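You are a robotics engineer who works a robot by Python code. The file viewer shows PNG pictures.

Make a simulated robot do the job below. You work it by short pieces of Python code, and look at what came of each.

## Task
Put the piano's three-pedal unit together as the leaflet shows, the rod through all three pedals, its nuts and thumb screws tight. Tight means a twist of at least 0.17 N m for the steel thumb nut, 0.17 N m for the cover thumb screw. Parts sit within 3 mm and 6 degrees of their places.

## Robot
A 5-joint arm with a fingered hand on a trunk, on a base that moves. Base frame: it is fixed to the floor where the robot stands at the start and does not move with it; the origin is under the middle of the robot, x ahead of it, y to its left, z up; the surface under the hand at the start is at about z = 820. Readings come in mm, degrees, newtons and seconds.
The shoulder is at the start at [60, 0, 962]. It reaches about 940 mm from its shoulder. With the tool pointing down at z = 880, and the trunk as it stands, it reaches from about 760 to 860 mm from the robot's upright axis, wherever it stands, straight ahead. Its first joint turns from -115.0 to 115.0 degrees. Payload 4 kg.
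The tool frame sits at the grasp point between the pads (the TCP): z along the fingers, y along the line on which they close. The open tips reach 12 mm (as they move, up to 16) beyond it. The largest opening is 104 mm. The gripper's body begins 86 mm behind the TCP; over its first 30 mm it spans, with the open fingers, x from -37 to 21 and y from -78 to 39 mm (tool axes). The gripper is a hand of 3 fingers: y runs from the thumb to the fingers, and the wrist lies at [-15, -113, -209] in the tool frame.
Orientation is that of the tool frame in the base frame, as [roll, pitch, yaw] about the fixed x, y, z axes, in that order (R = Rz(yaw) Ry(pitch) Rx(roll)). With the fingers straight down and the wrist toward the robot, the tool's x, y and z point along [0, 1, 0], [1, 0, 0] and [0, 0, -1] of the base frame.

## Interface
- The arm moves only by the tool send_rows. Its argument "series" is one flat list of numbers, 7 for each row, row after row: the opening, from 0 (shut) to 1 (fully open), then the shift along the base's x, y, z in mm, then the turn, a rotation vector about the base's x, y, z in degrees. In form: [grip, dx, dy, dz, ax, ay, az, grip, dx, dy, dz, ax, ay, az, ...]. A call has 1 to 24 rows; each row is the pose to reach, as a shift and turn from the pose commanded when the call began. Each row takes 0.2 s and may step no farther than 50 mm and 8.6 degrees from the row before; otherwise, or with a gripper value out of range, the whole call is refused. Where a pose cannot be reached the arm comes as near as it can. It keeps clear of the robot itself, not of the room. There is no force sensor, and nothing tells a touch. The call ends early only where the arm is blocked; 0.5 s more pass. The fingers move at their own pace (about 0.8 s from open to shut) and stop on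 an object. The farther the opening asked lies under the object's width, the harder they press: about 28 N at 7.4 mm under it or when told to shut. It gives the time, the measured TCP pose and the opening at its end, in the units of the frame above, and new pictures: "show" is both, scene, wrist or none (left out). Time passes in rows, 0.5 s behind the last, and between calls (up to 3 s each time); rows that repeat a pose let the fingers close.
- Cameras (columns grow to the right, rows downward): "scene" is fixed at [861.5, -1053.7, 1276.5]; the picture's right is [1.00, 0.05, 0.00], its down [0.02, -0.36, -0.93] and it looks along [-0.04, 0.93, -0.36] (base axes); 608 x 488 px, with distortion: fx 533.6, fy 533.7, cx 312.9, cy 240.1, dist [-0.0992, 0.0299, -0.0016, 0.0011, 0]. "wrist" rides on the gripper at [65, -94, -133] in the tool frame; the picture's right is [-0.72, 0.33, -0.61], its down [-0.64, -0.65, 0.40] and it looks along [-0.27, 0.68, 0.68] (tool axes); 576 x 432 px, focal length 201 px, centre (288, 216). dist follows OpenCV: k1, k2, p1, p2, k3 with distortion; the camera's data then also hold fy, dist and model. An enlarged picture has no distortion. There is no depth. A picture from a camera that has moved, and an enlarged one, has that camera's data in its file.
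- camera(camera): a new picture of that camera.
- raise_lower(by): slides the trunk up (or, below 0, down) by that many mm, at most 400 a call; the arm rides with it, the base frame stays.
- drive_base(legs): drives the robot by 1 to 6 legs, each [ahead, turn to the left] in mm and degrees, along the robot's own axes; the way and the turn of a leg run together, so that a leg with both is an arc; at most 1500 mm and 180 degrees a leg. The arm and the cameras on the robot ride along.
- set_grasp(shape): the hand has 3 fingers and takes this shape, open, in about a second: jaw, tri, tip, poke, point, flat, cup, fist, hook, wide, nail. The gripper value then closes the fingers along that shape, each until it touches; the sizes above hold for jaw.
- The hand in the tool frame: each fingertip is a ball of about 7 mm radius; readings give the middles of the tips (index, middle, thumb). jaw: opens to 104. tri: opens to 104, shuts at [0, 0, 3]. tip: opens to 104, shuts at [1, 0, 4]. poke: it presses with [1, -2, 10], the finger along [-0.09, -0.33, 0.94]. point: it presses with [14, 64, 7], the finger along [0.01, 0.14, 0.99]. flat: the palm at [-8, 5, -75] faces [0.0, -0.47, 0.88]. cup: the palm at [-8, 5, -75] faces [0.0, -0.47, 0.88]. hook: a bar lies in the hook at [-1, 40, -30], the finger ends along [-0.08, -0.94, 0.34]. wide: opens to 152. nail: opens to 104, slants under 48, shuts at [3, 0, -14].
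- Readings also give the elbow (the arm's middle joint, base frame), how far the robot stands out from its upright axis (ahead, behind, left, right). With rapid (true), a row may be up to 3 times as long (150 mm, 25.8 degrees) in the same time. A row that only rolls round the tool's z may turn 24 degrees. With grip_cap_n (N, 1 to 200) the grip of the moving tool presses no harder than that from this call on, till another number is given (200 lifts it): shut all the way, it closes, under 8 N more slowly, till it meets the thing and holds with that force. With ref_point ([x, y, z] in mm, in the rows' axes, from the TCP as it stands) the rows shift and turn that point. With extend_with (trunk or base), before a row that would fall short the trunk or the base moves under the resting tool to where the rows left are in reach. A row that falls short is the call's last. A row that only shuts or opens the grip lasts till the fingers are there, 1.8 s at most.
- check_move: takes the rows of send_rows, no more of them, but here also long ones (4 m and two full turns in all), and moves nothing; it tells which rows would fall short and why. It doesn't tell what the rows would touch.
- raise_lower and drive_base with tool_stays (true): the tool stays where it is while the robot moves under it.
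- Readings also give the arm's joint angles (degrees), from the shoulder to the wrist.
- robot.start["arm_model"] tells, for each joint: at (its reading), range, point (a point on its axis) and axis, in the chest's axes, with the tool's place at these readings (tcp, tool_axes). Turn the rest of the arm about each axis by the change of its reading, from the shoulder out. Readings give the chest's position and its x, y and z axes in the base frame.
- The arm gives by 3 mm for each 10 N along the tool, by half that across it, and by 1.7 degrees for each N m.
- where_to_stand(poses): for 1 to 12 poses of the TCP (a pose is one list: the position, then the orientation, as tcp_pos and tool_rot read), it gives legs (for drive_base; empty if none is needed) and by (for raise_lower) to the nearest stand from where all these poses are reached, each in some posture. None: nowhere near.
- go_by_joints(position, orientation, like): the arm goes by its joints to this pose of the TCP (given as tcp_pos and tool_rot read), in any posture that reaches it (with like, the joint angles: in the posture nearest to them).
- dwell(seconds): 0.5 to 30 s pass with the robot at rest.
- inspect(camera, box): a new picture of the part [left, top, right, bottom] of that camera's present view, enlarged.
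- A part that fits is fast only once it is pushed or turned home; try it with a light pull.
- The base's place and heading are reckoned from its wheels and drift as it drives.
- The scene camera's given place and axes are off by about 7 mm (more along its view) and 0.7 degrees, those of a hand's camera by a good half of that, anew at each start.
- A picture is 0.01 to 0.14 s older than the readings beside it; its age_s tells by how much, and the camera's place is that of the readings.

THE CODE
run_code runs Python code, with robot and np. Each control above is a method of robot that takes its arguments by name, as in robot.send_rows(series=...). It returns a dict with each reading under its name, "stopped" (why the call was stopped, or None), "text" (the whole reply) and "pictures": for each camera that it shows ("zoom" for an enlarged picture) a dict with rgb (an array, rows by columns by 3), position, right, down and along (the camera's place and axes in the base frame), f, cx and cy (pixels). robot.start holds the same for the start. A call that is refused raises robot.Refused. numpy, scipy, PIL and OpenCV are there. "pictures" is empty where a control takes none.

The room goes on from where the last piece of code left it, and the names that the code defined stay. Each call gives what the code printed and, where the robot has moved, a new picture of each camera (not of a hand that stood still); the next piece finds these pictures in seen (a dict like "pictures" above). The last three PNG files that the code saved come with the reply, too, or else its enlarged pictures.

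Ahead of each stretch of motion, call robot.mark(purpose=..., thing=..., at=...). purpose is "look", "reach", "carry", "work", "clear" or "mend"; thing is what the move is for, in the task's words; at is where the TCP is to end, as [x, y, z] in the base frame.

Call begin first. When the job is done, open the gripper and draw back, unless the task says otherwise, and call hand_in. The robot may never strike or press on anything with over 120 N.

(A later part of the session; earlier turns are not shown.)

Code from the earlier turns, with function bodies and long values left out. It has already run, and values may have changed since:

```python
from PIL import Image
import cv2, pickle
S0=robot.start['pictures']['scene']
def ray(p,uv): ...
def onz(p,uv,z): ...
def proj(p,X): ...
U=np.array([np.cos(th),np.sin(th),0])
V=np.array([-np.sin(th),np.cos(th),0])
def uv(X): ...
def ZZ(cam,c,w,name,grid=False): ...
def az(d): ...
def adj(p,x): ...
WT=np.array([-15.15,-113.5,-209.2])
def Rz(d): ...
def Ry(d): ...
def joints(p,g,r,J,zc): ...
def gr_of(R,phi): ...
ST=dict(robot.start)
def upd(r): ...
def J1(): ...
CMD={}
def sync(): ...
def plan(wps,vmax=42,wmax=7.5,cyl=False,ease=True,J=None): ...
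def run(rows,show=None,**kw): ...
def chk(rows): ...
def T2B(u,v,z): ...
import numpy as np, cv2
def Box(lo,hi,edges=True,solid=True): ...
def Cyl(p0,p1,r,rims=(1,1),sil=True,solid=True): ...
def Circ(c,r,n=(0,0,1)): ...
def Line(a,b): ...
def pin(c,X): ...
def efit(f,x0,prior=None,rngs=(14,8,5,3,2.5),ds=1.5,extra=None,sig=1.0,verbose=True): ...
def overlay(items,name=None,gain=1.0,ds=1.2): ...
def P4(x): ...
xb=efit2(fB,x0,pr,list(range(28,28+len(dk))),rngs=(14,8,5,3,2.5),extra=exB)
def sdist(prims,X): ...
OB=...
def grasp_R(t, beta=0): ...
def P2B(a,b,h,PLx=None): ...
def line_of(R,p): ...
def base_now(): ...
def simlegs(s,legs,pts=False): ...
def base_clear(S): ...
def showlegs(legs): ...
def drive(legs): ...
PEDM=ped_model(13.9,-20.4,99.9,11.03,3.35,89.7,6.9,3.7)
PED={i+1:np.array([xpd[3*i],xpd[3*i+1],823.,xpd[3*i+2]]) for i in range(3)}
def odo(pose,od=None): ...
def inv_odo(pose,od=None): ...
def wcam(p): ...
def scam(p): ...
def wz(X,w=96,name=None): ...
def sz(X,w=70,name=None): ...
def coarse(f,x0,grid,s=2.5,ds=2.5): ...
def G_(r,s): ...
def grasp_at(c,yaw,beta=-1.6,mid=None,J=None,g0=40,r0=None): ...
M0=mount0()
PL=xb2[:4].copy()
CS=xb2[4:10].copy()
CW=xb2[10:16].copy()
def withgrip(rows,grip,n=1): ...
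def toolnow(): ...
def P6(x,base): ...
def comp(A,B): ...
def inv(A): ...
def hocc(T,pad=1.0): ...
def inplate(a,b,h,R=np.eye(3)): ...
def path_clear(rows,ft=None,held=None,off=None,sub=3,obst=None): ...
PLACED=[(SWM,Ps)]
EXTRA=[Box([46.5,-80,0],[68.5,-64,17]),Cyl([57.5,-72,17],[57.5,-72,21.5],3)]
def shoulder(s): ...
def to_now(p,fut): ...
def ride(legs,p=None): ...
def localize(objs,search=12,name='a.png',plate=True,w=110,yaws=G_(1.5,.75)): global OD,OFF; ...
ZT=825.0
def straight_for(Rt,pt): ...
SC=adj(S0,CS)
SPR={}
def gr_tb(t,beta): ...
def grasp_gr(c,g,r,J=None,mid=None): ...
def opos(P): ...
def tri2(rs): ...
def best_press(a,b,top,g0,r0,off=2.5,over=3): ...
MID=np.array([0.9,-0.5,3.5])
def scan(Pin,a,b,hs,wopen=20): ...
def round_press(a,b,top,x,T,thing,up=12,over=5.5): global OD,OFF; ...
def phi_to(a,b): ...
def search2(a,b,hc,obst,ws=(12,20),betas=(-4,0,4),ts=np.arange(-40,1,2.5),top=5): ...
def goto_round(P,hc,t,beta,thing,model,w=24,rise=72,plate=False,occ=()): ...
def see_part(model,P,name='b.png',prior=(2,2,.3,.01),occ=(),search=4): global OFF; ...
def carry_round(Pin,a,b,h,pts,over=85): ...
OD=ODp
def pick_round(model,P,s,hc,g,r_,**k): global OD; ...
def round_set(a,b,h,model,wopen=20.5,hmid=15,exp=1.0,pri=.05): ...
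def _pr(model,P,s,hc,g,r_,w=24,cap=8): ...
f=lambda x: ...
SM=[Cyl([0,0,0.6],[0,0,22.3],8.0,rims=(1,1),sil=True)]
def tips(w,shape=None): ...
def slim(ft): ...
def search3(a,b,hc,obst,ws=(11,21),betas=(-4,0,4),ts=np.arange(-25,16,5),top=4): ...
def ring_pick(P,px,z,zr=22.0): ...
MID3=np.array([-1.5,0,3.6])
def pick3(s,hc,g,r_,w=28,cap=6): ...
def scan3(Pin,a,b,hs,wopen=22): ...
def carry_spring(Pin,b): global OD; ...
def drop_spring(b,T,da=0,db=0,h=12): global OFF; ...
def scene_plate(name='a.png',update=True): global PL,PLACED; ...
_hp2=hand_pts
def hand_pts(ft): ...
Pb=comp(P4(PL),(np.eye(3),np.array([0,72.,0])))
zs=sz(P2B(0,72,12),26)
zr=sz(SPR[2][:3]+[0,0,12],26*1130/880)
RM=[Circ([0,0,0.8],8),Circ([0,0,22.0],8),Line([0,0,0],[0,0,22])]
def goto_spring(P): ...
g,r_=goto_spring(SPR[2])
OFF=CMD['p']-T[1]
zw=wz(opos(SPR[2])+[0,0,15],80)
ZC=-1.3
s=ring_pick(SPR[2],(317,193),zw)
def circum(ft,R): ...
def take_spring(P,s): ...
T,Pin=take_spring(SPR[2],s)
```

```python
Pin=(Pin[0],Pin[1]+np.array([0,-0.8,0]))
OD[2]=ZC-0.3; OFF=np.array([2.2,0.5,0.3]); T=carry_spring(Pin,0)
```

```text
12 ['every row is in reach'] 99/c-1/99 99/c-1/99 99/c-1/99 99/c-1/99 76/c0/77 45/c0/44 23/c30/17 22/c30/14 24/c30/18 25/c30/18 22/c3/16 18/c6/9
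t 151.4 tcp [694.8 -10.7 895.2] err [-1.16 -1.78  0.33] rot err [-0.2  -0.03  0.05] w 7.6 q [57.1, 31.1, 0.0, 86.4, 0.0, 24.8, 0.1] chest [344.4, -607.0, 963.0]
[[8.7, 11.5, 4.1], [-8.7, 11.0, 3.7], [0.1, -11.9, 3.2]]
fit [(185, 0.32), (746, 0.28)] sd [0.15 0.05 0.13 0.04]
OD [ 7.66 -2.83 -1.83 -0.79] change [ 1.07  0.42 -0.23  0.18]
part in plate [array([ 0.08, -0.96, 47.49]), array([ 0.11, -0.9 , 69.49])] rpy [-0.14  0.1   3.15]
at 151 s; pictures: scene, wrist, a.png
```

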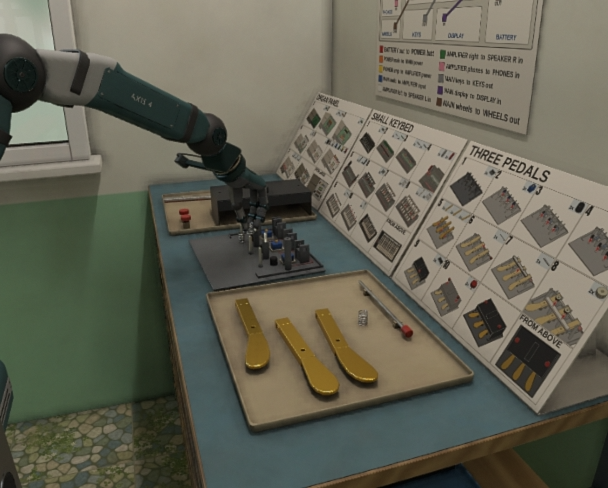

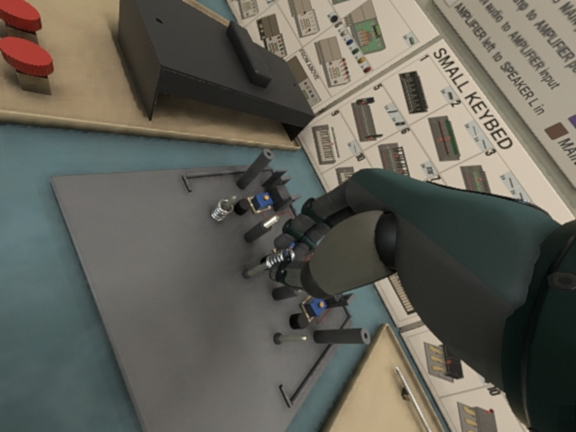

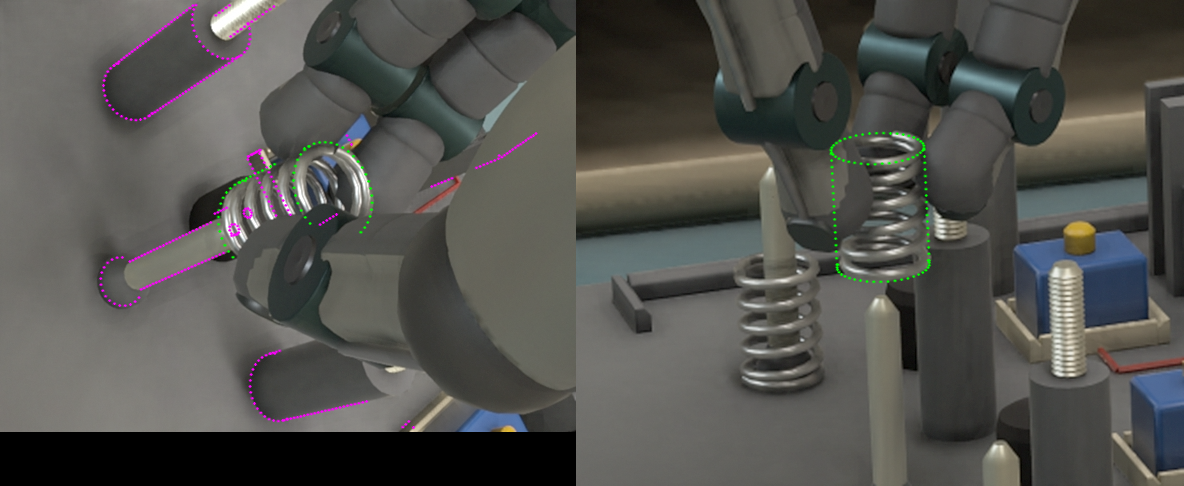

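```python
Pb,T=drop_spring(0,T,h=20)
PLACED.append((SM,Pb)); EXTRA.append(Cyl([0,0,0],[0,0,23],8))
x=scene_plate(name=None,update=False)
```

```text
t 153.6 tcp [693.2  -9.3 868.1] err [-2.3  -1.17  0.72] rot err [-0.02  0.21 -0.01] w 21.7 q [57.0, 33.0, 0.0, 87.8, 0.0, 21.4, 0.3] chest [344.4, -607.1, 963.0]
[[9.3, 18.2, 3.9], [-8.2, 17.3, 4.1], [-1.1, -19.1, 3.7]]
fit [(823, 0.4), (1126, 0.32)] sd [0.03 0.14 0.05 0.02]
plate [685.31  -6.19 828.1   24.25] [ 0.13 -0.06  0.03 -0.05]
at 154 s; pictures: scene, wrist, a.png
```

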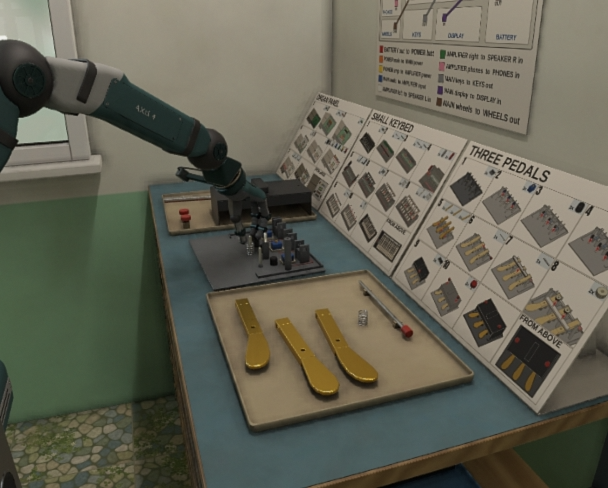

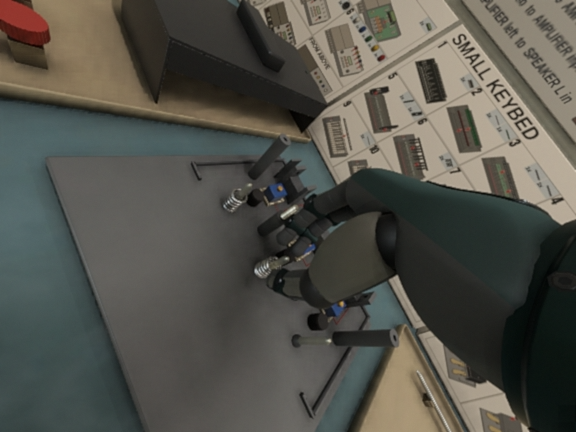

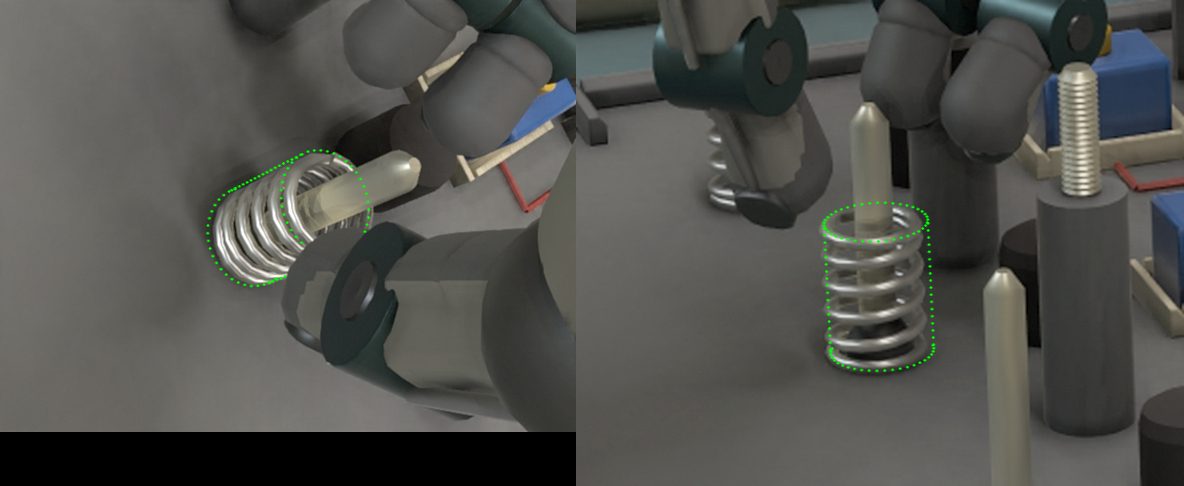

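```python
OFF=np.array([2.2,0.5,0.3]); g,r_=goto_spring(SPR[3])
T=toolnow(); OFF=CMD['p']-T[1]; OD[2]=ZC-OFF[2]; print(OFF); zw=wz(opos(SPR[3])+[0,0,15],80); overlay([(wcam(zw),RM,odo(P4(SPR[3])),[])],'a.png',ds=2); print(pin(wcam(zw),opos(SPR[3])[None]+[0,0,22]))
```

```text
12 ['every row is in reach'] 5/c1 19/c3 16/c30 8/c30 7/c30 19/c0 54/c0 92/c0 99/c-1 99/c-1 99/c-1 99/c-1
t 156.4 tcp [ 918.3 -290.3  881.5] err [-0.87 -0.32  0.93] rot err [ 0.05  0.13 -0.11] w 27.7 q [88.9, 31.1, 0.0, 88.9, 0.0, 22.0, 0.2] chest [344.4, -607.0, 963.0]
[ 0.69 -1.19  1.21]
[[315.55 207.17]]
at 156 s; pictures: scene, wrist, a.png
```

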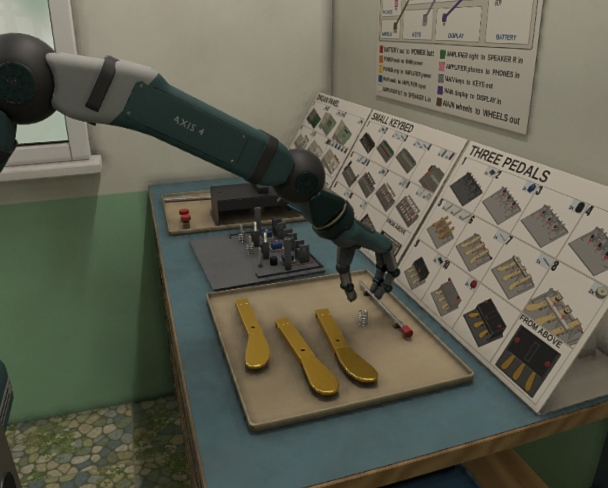

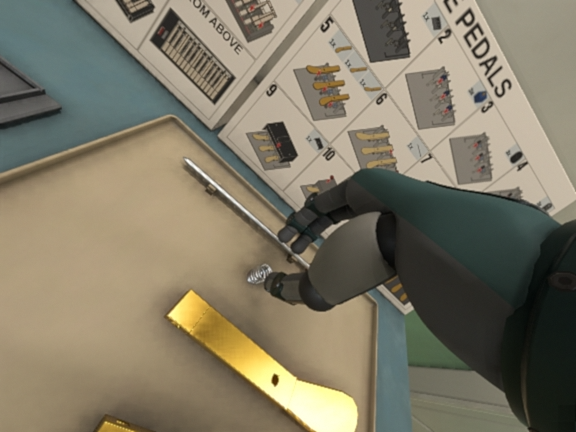

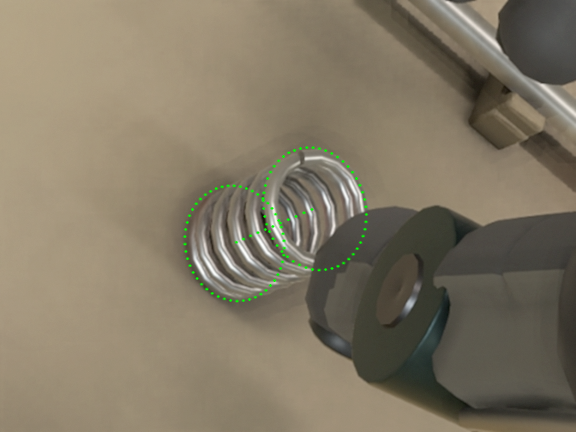

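```python
s=ring_pick(SPR[3],(315,208),zw)
T,Pin=take_spring(SPR[3],s); scan3(Pin,0,-72,(30,20,16))
ft=np.array(ST['fingertips'])
if abs(ft[2,1]+11.5)<2.5 and ft[0,1]>6 and ft[1,1]>6:
    Pin=(Pin[0],Pin[1]+np.array([0,-0.8,0])); OD[2]=ZC-0.3; OFF=np.array([2.2,0.5,0.3]); T=carry_spring(Pin,-72)
```

```text
ring vs expected [-0.14 -0.04]
t 159.3 tcp [ 916.9 -292.9  844.4] err [-0.15 -1.    0.61] rot err [ 0.   -0.   -0.02] w 7.8 q [89.1, 33.4, 0.0, 91.6, 0.0, 17.0, 0.0] chest [344.4, -607.1, 963.0]
[[9.0, 8.9, 3.4], [-8.1, 9.4, 3.8], [0.1, -14.2, 2.8]]
circle 13.248214079448422 centre vs spring [-3.32  0.05]
30 {} {}
20 {} {}
16 {} {}
at 159 s; pictures: scene, wrist, a.png
```

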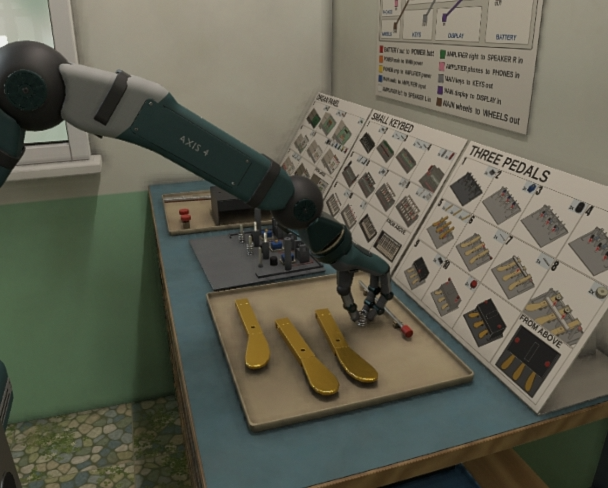

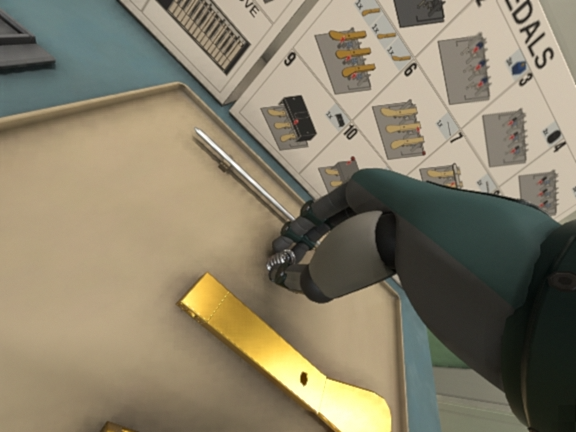

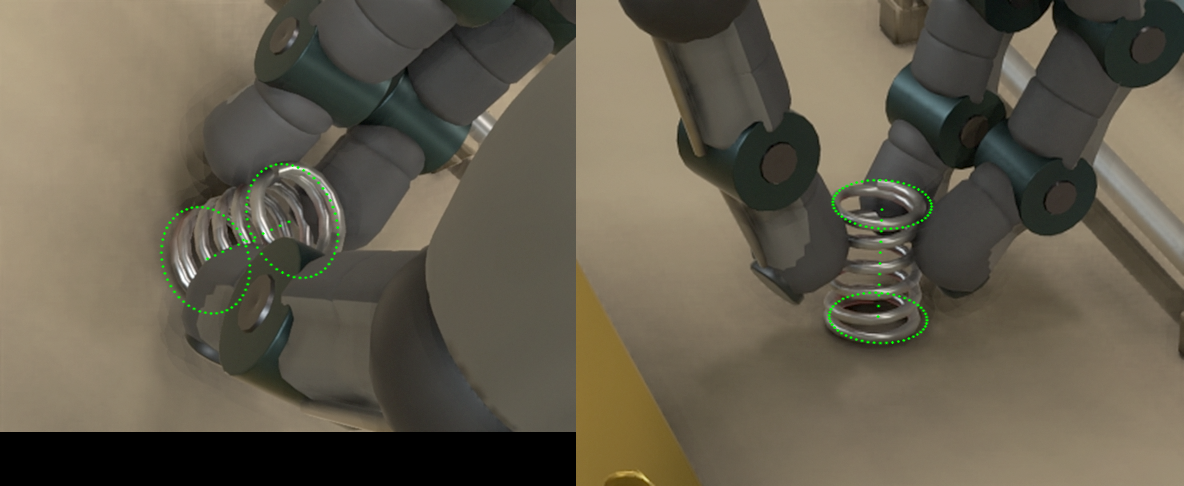

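```python
Pin=(Pin[0],Pin[1]+np.array([-0.4,0.3,0])); OD[2]=ZC-0.3; OFF=np.array([2.0,0.5,0.3]); T=carry_spring(Pin,-72)
```

```text
12 ['every row is in reach'] 99/c-1/99 99/c-1/99 99/c-1/99 99/c-1/99 99/c-1/99 99/c-1/99 71/c0/77 44/c30/48 26/c30/27 22/c30/24 22/c30/17 18/c3/9
t 162.2 tcp [724.5 -73.6 896.6] err [-1.28 -0.61  1.75] rot err [-0.13  0.09  0.08] w 6.9 q [62.7, 25.8, 0.0, 94.7, 0.0, 21.6, 0.1] chest [344.4, -607.1, 963.0]
[[9.2, 8.8, 4.2], [-8.1, 9.4, 3.8], [0.1, -14.2, 2.8]]
fit [(133, 0.25), (1006, 0.3)] sd [0.2  0.08 0.15 0.05]
OD [ 5.96 -3.58  0.11 -1.02] change [-1.7  -0.75  1.71 -0.23]
part in plate [array([  0.46, -71.84,  47.13]), array([  0.48, -71.83,  69.13])] rpy [-0.04  0.05  2.9 ]
at 162 s; pictures: scene, wrist, a.png
```

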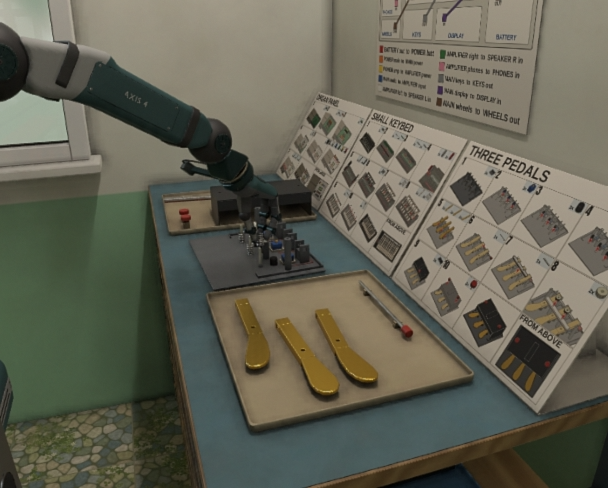

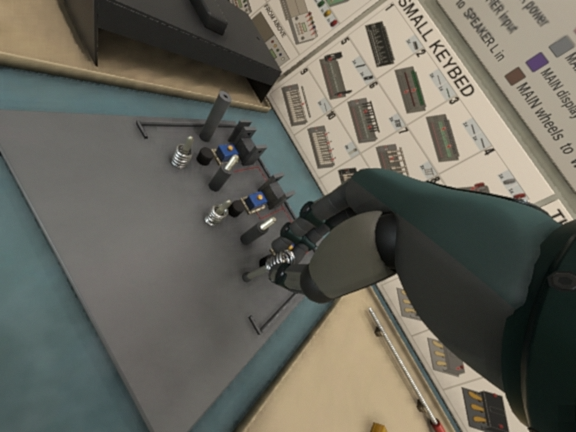

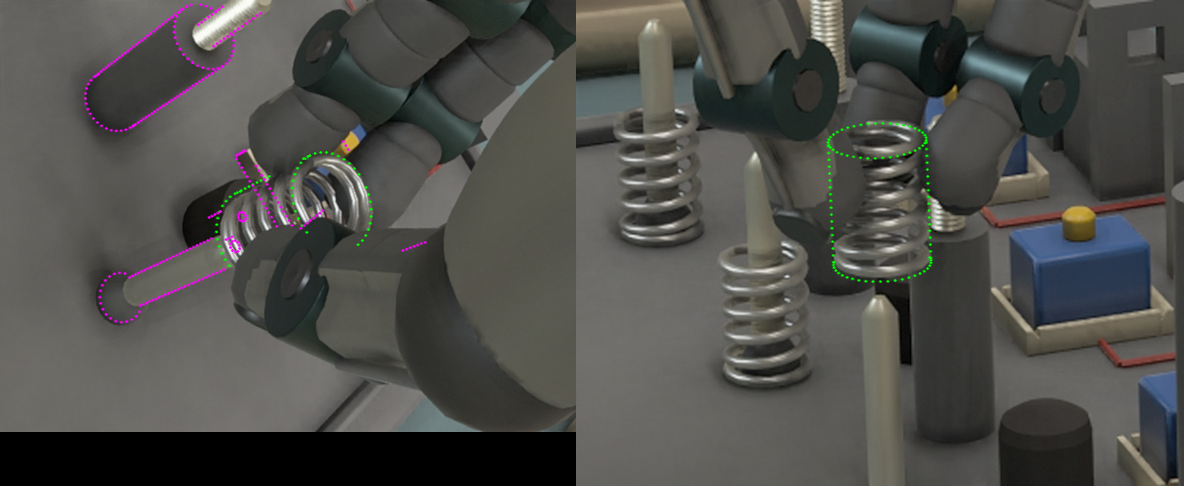

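```python
Pb,T=drop_spring(-72,T,h=20)
PLACED.append((SM,Pb)); EXTRA.append(Cyl([0,-72,0],[0,-72,23],8))
x=scene_plate(name='b.png')
def save_state():
    pickle.dump(dict(PL=PL,CS=CS,CW=CW,OD=OD,M0=M0,PED=PED),open('state.pkl','wb'))
save_state()
```

```text
t 164.3 tcp [725.2 -74.  868.8] err [-0.21 -0.67  1.07] rot err [-0.13  0.09  0.08] w 22.3 q [62.7, 27.9, 0.0, 96.3, 0.0, 17.9, 0.1] chest [344.4, -607.1, 963.0]
[[8.7, 17.8, 3.7], [-7.7, 18.0, 4.1], [0.9, -18.9, 2.4]]
fit [(610, 0.44), (871, 0.29)] sd [0.03 0.14 0.05 0.02]
plate [685.35  -6.18 828.08  24.26] [ 0.16 -0.06  0.02 -0.04]
at 164 s; pictures: scene, wrist, a.png, b.png
```

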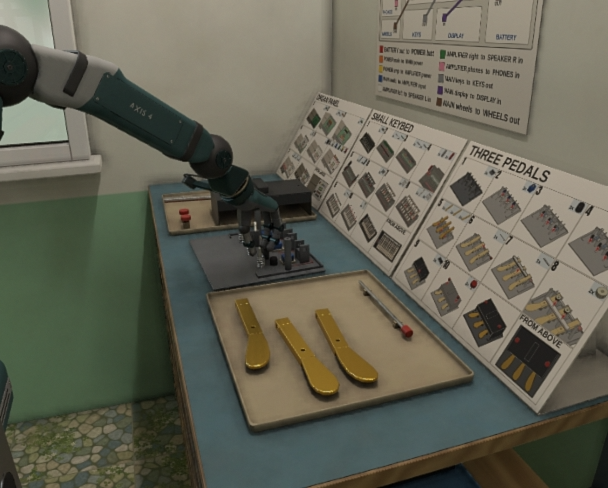

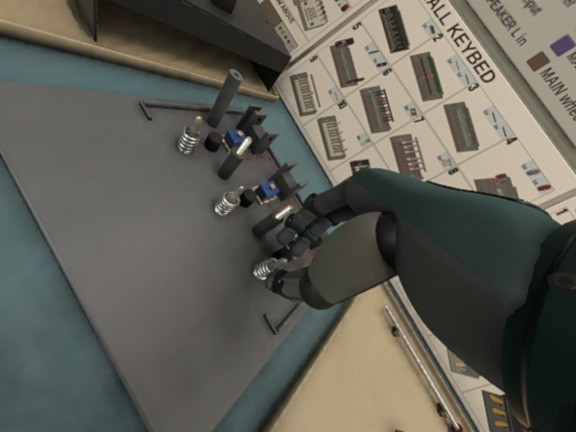

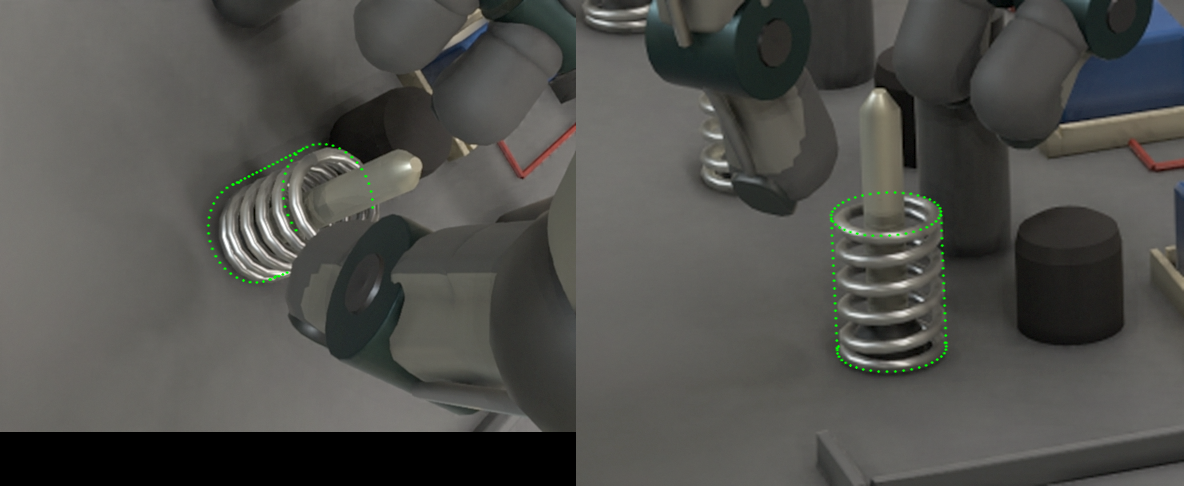

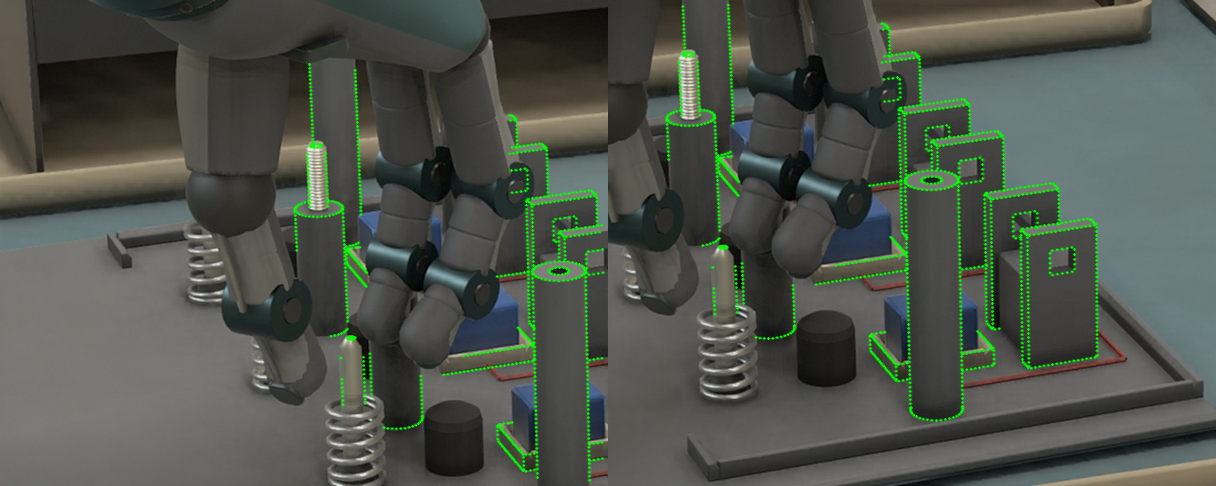

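```python
def ray_robot(px,c,h):
    o,d=ray(SC,px); R=Rz(-h); return R@(o-[c[0],c[1],0]),R@d
for n,a,b in [('label far end top',(51.5,224.5),(44,343)),('carriage corner top',(48,210),(38,316))]:
    rs=[ray_robot(a,(0,0.7),0),ray_robot(b,(274,-455),83)]; X=tri2(rs); print(n,X,[np.linalg.norm(np.cross(X-o,d)) for o,d in rs])
for px in [(100,158),(100,172),(60,180)]:
    o,d=ray(SC,px); print('sill',uv(o+d*(290-o@V)/(d@V)))
zp=[sz(P4(PED[i])[0]@[30,0,7]+PED[i][:3],90) for i in (1,2,3)]
for i in (1,2,3):
    P=PED[i].copy(); X=onz(SC,proj(adj(S0,xb[4:10]),P[:3])[0],ZT); P[:3]=X
    f=lambda x:[(scam(zp[i-1]),PEDM,P4(x),[])]; PED[i]=efit(f,P,prior=np.array([3,3,.05,2]),rngs=(8,5,3,2.5)); print(i,PED[i],uv(PED[i][:3]),PED[i][3]-21.3)
def ped_tool(Pp,t,a=2.0,h=8.6):
    """tool pose on a pedal: fingers on its right side, hand leaning t toward the toe"""
    Rl=Rz(-90)@grasp_R(t,-1.0); R=Pp[0]@Rl; return R,Pp[0]@np.array([a,0,h])+Pp[1]-R@MID
JP=T2B(180,140,0)
for i,b in ((1,72),(2,0),(3,-72)):
    for t in (30,35,40,45,50,55):
        R,p=ped_tool(comp(P4(PL),(np.eye(3),np.array([0,b,23.]))),t); Wl,al=line_of(R,p); k=((Wl@U[:2])-180)/(al@U[:2]); v1=(Wl-k*al)@V[:2]
        R,p=ped_tool(P4(PED[i]),t); Wl,al2=line_of(R,p); k=((Wl@U[:2])-100)/(al2@U[:2]); v2=(Wl-k*al2)@V[:2]
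        print(i,t,'place az %.1f shoulder (180,%.0f)'%(az(al)-21.3,v1),'pick az %.1f shoulder (100,%.0f)'%(az(al2)-21.3,v2))
Image.fromarray(zp[0]['rgb'][::4,::4]).save('a.png')
```

```text
label far end top [210.76  -8.2  817.31] [np.float64(70.94685776504254), np.float64(70.94685776504248)]
carriage corner top [216.16  -7.57 860.73] [np.float64(61.130365453486355), np.float64(61.1303654534864)]
sill [325.67 290.   946.07]
sill [320.26 290.   905.78]
sill [209.16 290.   893.23]
fit [(326, 0.1)] sd [0.07 0.16 0.05 0.05]
1 [ 735.86 -326.42  825.    110.3 ] [ 567.02 -571.42  825.  ] 89.0012737154634
fit [(333, 0.26)] sd [0.07 0.14 0.05 0.05]
2 [ 818.59 -388.49  824.99  114.13] [ 621.56 -659.31  824.99] 92.82694581046223
fit [(331, 0.25)] sd [0.06 0.15 0.05 0.05]
3 [ 870.19 -359.82  824.99  106.03] [ 680.05 -651.34  824.99] 84.72854658978778
1 30 place az -54.0 shoulder (180,379) pick az 32.0 shoulder (100,-906)
1 35 place az -50.3 shoulder (180,304) pick az 35.8 shoulder (100,-954)
1 40 place az -47.1 shoulder (180,247) pick az 39.0 shoulder (100,-999)
1 45 place az -44.3 shoulder (180,205) pick az 41.7 shoulder (100,-1040)
1 50 place az -42.0 shoulder (180,171) pick az 44.1 shoulder (100,-1078)
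1 55 place az -40.0 shoulder (180,146) pick az 46.0 shoulder (100,-1112)
2 30 place az -54.0 shoulder (180,312) pick az 35.9 shoulder (100,-1081)
2 35 place az -50.3 shoulder (180,236) pick az 39.6 shoulder (100,-1139)
2 40 place az -47.1 shoulder (180,179) pick az 42.8 shoulder (100,-1195)
2 45 place az -44.3 shoulder (180,136) pick az 45.5 shoulder (100,-1247)
2 50 place az -42.0 shoulder (180,103) pick az 47.9 shoulder (100,-1295)
2 55 place az -40.0 shoulder (180,77) pick az 49.8 shoulder (100,-1339)
3 30 place az -54.0 shoulder (180,245) pick az 27.8 shoulder (100,-997)
3 35 place az -50.3 shoulder (180,169) pick az 31.5 shoulder (100,-1050)
3 40 place az -47.1 shoulder (180,112) pick az 34.7 shoulder (100,-1100)
3 45 place az -44.3 shoulder (180,68) pick az 37.4 shoulder (100,-1145)
3 50 place az -42.0 shoulder (180,34) pick az 39.8 shoulder (100,-1186)
3 55 place az -40.0 shoulder (180,8) pick az 41.7 shoulder (100,-1222)
at 164 s; pictures: a.png
```

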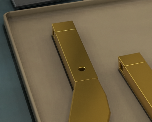

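```python
_bc=base_clear
def base_clear(S):
    o=np.array([(290*np.cos(a),290*np.sin(a)) for a in np.radians(np.arange(15,360,30))]); o=np.vstack([o,(o+np.roll(o,1,0))/2,[(90*np.cos(a),j*(236+90*np.sin(a))) for a in np.radians(np.arange(0,181,15)) for j in (1,-1)],[(286,0),(-286,0)]]); gb=gw=1e9
    for x,y,h in S:
        R,t=inv_odo((Rz(h),np.array([x,y,0]))); X=o@R[:2,:2].T+t[:2]; u=X@U[:2]; v=X@V[:2]
        gb=min(gb,np.hypot(np.maximum(450-u,0),np.maximum(-912-v,0)).min()); gw=min(gw,(410-v).min())
    return round(gb),round(gw)
def true_base(s=None):
    s=base_now() if s is None else s; R,t=inv_odo((Rz(s[2]),np.r_[s[:2],0])); return np.r_[uv(t)[:2],az(R[:,0])-21.3]
print(true_base())
MID=np.array([0.7,-0.6,3.4])
def ped_tool(Pp,t,beta=3,a=2.0,h=9.2):
    Rl=Rz(-90)@grasp_R(t,beta); R=Pp[0]@Rl; return R,Pp[0]@np.array([a,0,h])+Pp[1]-R@MID
def ped_target(b,h,pitch=0): return inplate(0,b,h,Ry(-pitch))
for t in (42,44,46,48):
    R,p=ped_tool(ped_target(72,23,2),t); R,p=inv_odo((R,p)); Wl,al=line_of(R,p); k=((Wl@U[:2])-186)/(al@U[:2]); print(t,'shoulder (186,%.0f)'%((Wl-k*al)@V[:2]))
```

```text
[ 101.04 -694.96   90.94]
42 shoulder (186,176)
44 shoulder (186,163)
46 shoulder (186,152)
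48 shoulder (186,141)
at 164 s; pictures: none, as the robot has not moved
```

```python
def ped_solid(bend=0):
    return [Box([-20.4,-11,0],[100,11,14])]+[Box([a-10,-w+bend*(-20-a)*.14,7],[a,w+bend*(-20-a)*.14,14]) for a,w in ((-20,12.5),(-30,14),(-40,15.5),(-50,17),(-60,18.5),(-70,19.5),(-80,19.5),(-90,18),(-100,14))]
BEND={1:1,2:0,3:-1}
def rel_clear(obst,R,p,ft,lim=8):
    P,r,k=slim(ft); d=sdist(obst,P@R.T+p)-r; return {int(j):round(float(d[k==j].min()),1) for j in np.unique(k) if d[k==j].min()<lim}
I4=(np.eye(3),np.zeros(3)); R,p=ped_tool(I4,47)
print('on pedal closed',rel_clear(ped_solid(1),R,p,tips(17,'tip')),'open',rel_clear(ped_solid(1),R,p,tips(32,'tip')),'floor',rel_clear([Box([-500,-500,-9],[500,500,0])],R,p,tips(32,'tip')))
print('tips',[R@t+p for t in tips(17,'tip')])
R2,p2=ped_tool((Ry(-2),np.array([0,72,23.])),47); print('place',rel_clear(OB+EXTRA,R2,p2,tips(17,'tip')),rel_clear(OB+EXTRA,R2,p2,tips(30,'tip')))
R,p=ped_tool(odo(P4(PED[1])),47); d=straight_for(R,p); legs=[[d,0]]; showlegs(legs); fut=simlegs(base_now(),legs)
def gr_fit(R,p,J): W=p+R@WT; return gr_of(R,az(W-J))[:2]
g,r_=gr_fit(R,p,shoulder(fut)); print(g,r_,joints(p,g,r_,shoulder(fut),893))
ph=to_now(p+[0,0,118],fut); ride(legs,ph)
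rows=plan([(CMD['p']+[0,0,35],CMD['g'],CMD['r'],24/104),(CMD['p']+[0,0,75],CMD['g']+4,CMD['r']+15,28/104),(ph,g,r_,40/104)]); print(len(rows),chk(rows),path_clear(rows,tips(28)))
```

```text
on pedal closed {0: -1.7, 1: 5.5, 3: 7.0, 4: 2.8, 6: -2.9, 30: 5.2} open {0: 5.7, 3: 7.0, 4: 2.8, 6: 4.6} floor {0: 0.6, 6: 2.7, 30: 0.3}
tips [array([  2.22, -16.26,   8.  ]), array([-46.32,   0.7 ,  41.63]), array([ 1.37, 15.68,  9.93])]
place {0: 4.6, 6: 5.0} {}
legs [[-444.8, 0.0]] centre [   99.74 -1135.55] heading 89.9 shoulder [   99.82 -1075.55] gaps (19, 841)
54.871074049710366 63.25321215314797 (np.float64(64.85470729108339), np.float64(28.89585276723738), np.float64(100.96537446671313), np.float64(-4.732301283660874), np.float64(499.31531704349936))
tcp rides u 569.0 570.0 v -488.0 -154.0 z 954.0
12 ['every row is in reach'] 6/c1 15/c0 35/c30 44/c30 49/c30 52/c30 51/c30 59/c30 61/c30 71/c30 79/c3 90/c4
at 164 s; pictures: scene, wrist
```

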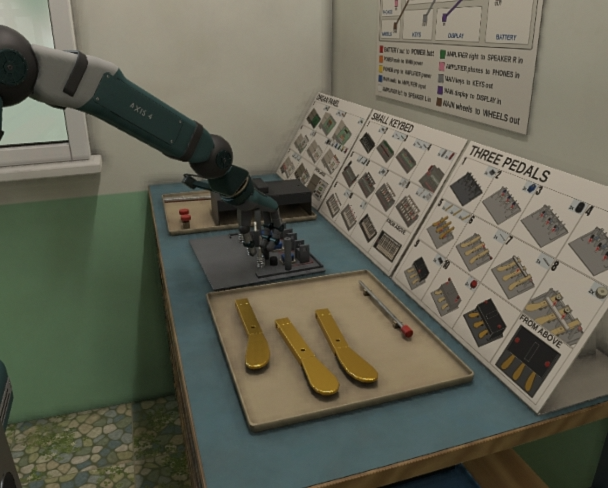

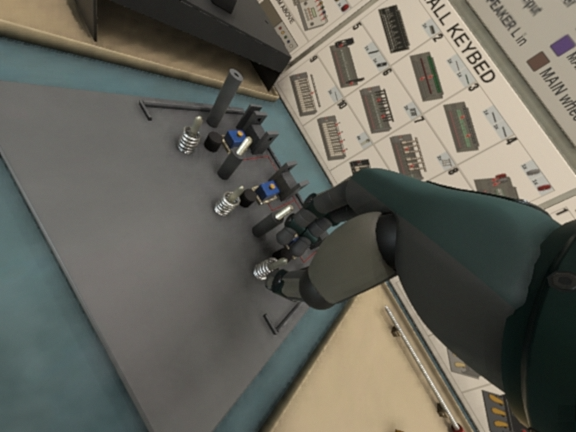

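```python
robot.mark(purpose='reach',thing='left pedal',at=p.tolist())
r=run(rows); r=drive(legs)
r=upd(robot.set_grasp(shape='tip')); CMD['grip']=1.0
r=upd(robot.raise_lower(by=-70,tool_stays=True)); print(r['stopped'],ST['chest position'],ST['tcp_pos'],ST['tool_rot']); sync()
T,Zs=localize([(PEDM,P4(PED[1]),170),(PEDM,P4(PED[2]),170)],plate=False)
```

```text
t 167.2 tcp [579.3  84.8 955.4] err [0.67 0.55 1.32] rot err [ 0.19 -0.01 -0.04] w 38.7 q [46.4, 24.5, 0.0, 98.6, 0.0, 1.9, 63.2] chest [344.4, -607.1, 963.0]
 t 169.7 base [  506.2  -1021.1    111.21] shoulder [  100.8  -1075.23   962.87] heading 89.90986389754022 tcp [ 571.26 -575.53  958.  ] w 38.7
None [505.9, -1018.8, 892.4] [740.4, -328.8, 957.1] [-175.6, -47.0, 106.1]
fit [(175, 0.37), (28, 0.52)] sd [0.39 0.39 0.73 0.19]
OD [ 8.84 -0.46 -2.15 -1.1 ] change [ 2.88  3.13 -2.26 -0.08]
OFF [-0.21 -1.41  0.1 ]
at 172 s; pictures: scene, wrist, a.png
```

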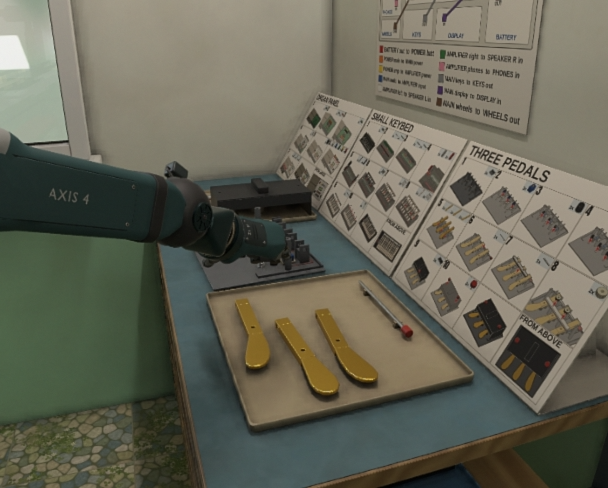

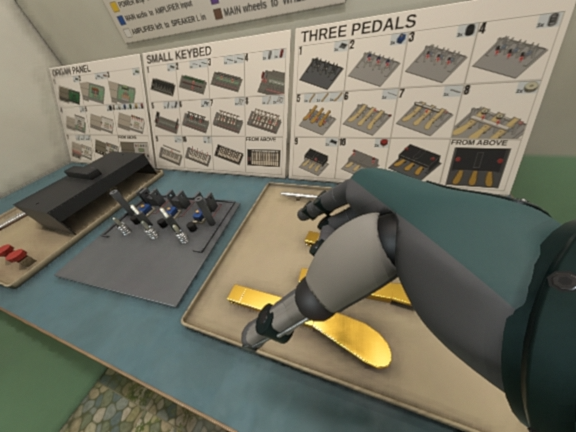

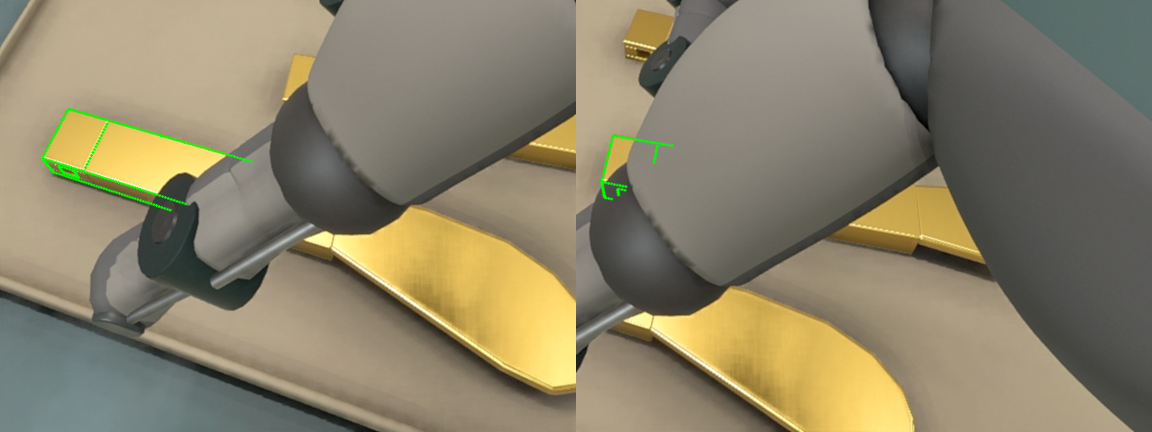

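```python
T,Zs=localize([(PEDM,P4(PED[1]),170)],plate=130,search=3,name=None)
q1=ZZ('wrist',(345,118),100,None); q2=ZZ('wrist',(465,118),150,None)
Image.fromarray(np.hstack([q1['rgb'],q2['rgb']])).save('a.png')
```

```text
fit [(176, 0.54), (1337, 0.36)] sd [0.05 0.18 0.13 0.02]
OD [ 8.23 -1.67 -0.03 -0.91] change [-0.61 -1.21  2.12  0.2 ]
OFF [-0.21 -1.41  0.1 ]
at 172 s; pictures: a.png
```

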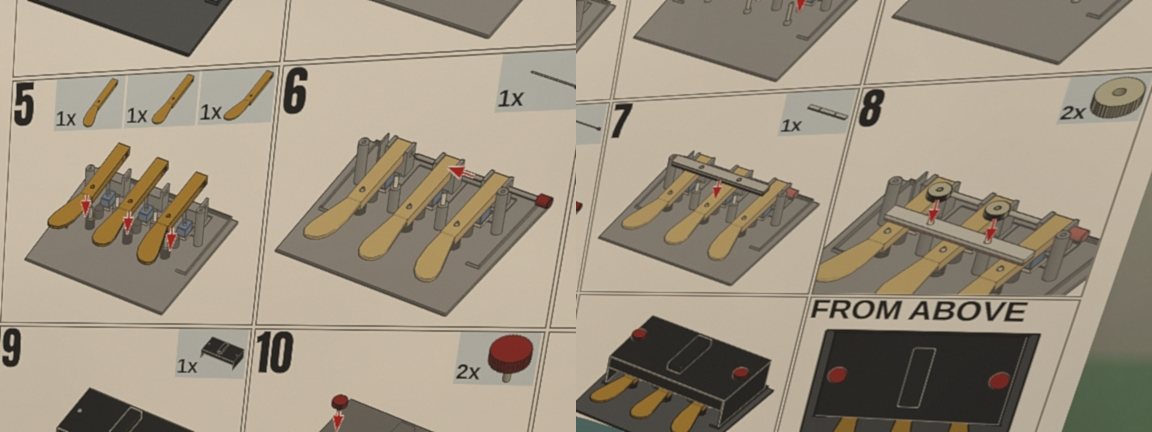

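```python
def ped_grasp(Pp,beta=3,a=2.0,h=10.0):
    yaw=az(Pp[0][:,0])-90; return grasp_at(Pp[0]@np.array([a,0,h])+Pp[1],yaw,beta,g0=CMD['g'],r0=CMD['r'])
p,g,r_,R=ped_grasp(odo(P4(PED[1]))); print(g,r_,np.degrees(np.arccos(-R[2,2])))
rows=plan([(p+OFF+[0,0,60],g,r_,34/104),(p+OFF+[0,0,22],g,r_,34/104)],vmax=25); rows=[(34/104,)+x[1:] for x in rows]; print(chk(rows))
r=run(rows); print(ST['fingertips'])
def see_ped(i,name='a.png'):
    global OD,OFF
    T=toolnow(); OFF=CMD['p']-T[1]; Pp=odo(P4(PED[i])); zs_=[wz(Pp[0]@np.array([a,0,7.])+Pp[1],130) for a in (70,0)]
    f=lambda x:[(wcam(z),PEDM,odo(P4(PED[i]),x),[hocc(T,0.5)]) for z in zs_]
    x=efit(f,OD,prior=np.array([2,2,1,1]),rngs=(10,6,4,2.5)); print('OD',x,x-OD,'OFF',OFF); OD=x; overlay(f(x),name); return T
T=see_ped(1)
```

```text
54.37386667765445 62.652209956026034 46.37596615080797
['every row is in reach']
t 174.0 tcp [ 740.1 -329.8  858.2] err [-1.95  0.11 -0.68] rot err [ 0.28  0.05 -0.05] w 36.2 q [46.5, 26.7, 0.0, 100.0, 0.0, -1.2, 62.9] chest [505.9, -1018.8, 892.5]
[[0.0, 23.3, 4.1], [-9.3, -4.3, -47.9], [-0.4, -23.6, 3.7]]
fit [(236, 0.09), (142, 0.11)] sd [0.14 0.2  0.23 0.06]
OD [ 8.16 -1.4  -1.73 -0.97] [-0.07  0.27 -1.69 -0.06] OFF [ 1.09 -1.21  2.62]
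at 174 s; pictures: scene, wrist, a.png
```

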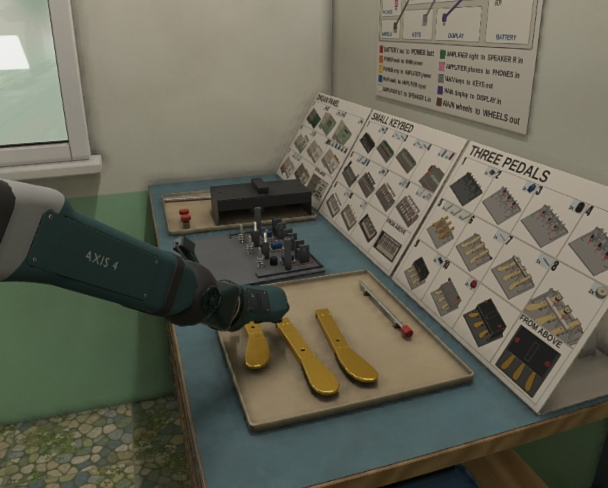

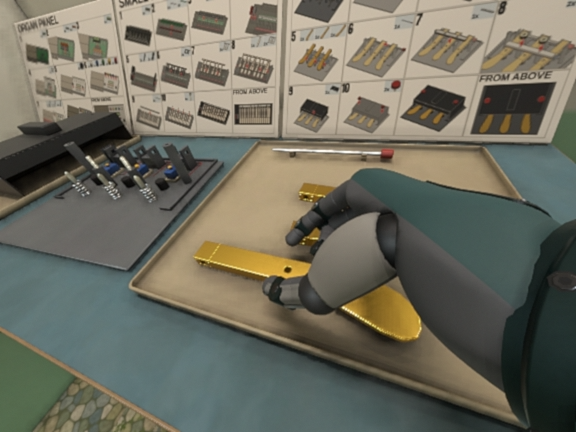

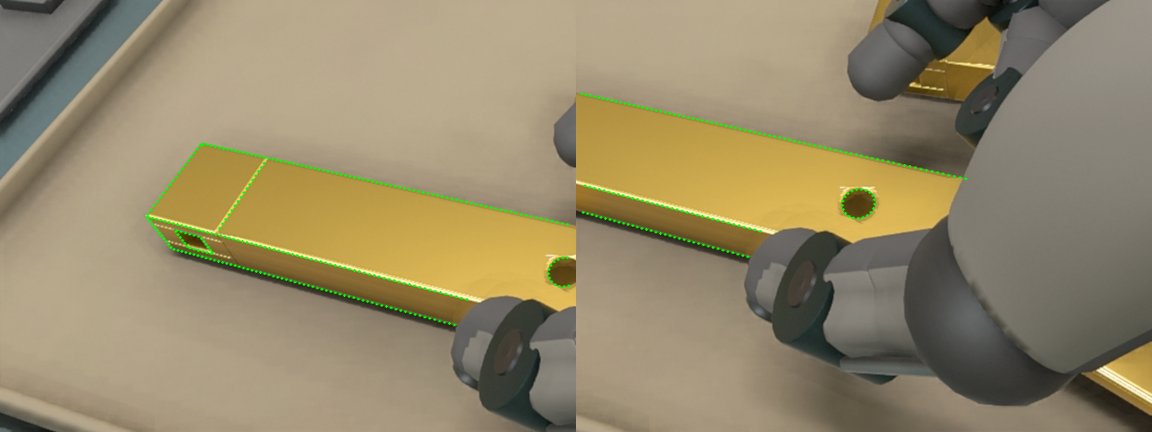

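```python
def ped_inhand(Pin,name='a.png',prior=(2,2,2,3,3,3),search=None,occ=()):
    T=toolnow(); H=comp(T,Pin); zs_=[wz(H[0]@np.array([a,0,7.])+H[1],130) for a in (70,0)]
    f=lambda x:[(wcam(z),PEDM,comp(T,P6(x,Pin)),[hocc(T,0.5)]+list(occ)) for z in zs_]
    x=np.zeros(6) if search is None else coarse(f,np.zeros(6),search)
    x=efit(f,x,prior=np.array(prior),rngs=(12,8,5,3,2.5)); print('in hand change',x); overlay(f(x),name); Pin=P6(x,Pin); I_=inv(Pin)
    print('tips on pedal',[I_[0]@np.array(t)+I_[1] for t in np.array(ST['fingertips'])[[0,2]]]); return T,Pin
p,g,r_,R=ped_grasp(odo(P4(PED[1])))
rows=plan([(p+OFF,g,r_,34/104)],vmax=8); r=run(withgrip(rows,0.0),grip_cap_n=20); print(ST['fingertips'])
Pin=comp(inv((R,p)),odo(P4(PED[1]))); T,Pin=ped_inhand(Pin,search={1:G_(3,.7),2:G_(2,1)},name='b.png')
robot.mark(purpose='carry',thing='left pedal',at=ped_tool(ped_target(72,23),47)[1].tolist())
r=run(plan([(CMD['p']+[0,0,15],CMD['g'],CMD['r'],0)],vmax=8)); print(ST['fingertips'])
T,Pin=ped_inhand(Pin,search={2:G_(2,1),4:G_(8,1)})
```

```text
t 176.8 tcp [ 741.9 -329.2  837.1] err [-1.19  0.23 -0.59] rot err [ 0.08 -0.02  0.11] w 20.6 q [46.6, 28.7, 0.0, 100.6, 0.0, -3.9, 62.9] chest [505.8, -1018.8, 892.5]
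[[5.4, 14.0, 4.7], [-8.8, -4.0, -52.3], [-0.9, -16.5, 1.4]]
fit [(238, 0.09), (140, 0.11)] sd [0.18 0.24 0.42 0.22 0.23 0.13]
in hand change [ 0.43 -0.89  1.03 -4.59  0.04  6.91]
tips on pedal [array([  3.99, -15.22,   9.56]), array([ 0.99, 15.9 , 11.33])]
t 177.8 tcp [ 742.9 -329.2  851.8] err [-0.19  0.23 -0.89] rot err [ 0.   -0.11 -0.05] w 18.2 q [46.6, 27.2, 0.0, 100.2, 0.0, -1.9, 62.8] chest [506.0, -1018.6, 892.5]
[[0.6, 15.2, 3.0], [-9.6, -3.0, -59.0], [-0.8, -15.8, 3.1]]
fit [(197, 0.11), (150, 0.12)] sd [0.18 0.27 0.5  0.24 0.27 0.17]
in hand change [-2.33  1.16 -2.51  4.93  7.32 -4.83]
tips on pedal [array([  1.73, -15.67,  11.25]), array([ 1.73, 15.35, 11.79])]
at 178 s; pictures: scene, wrist, b.png, a.png
```

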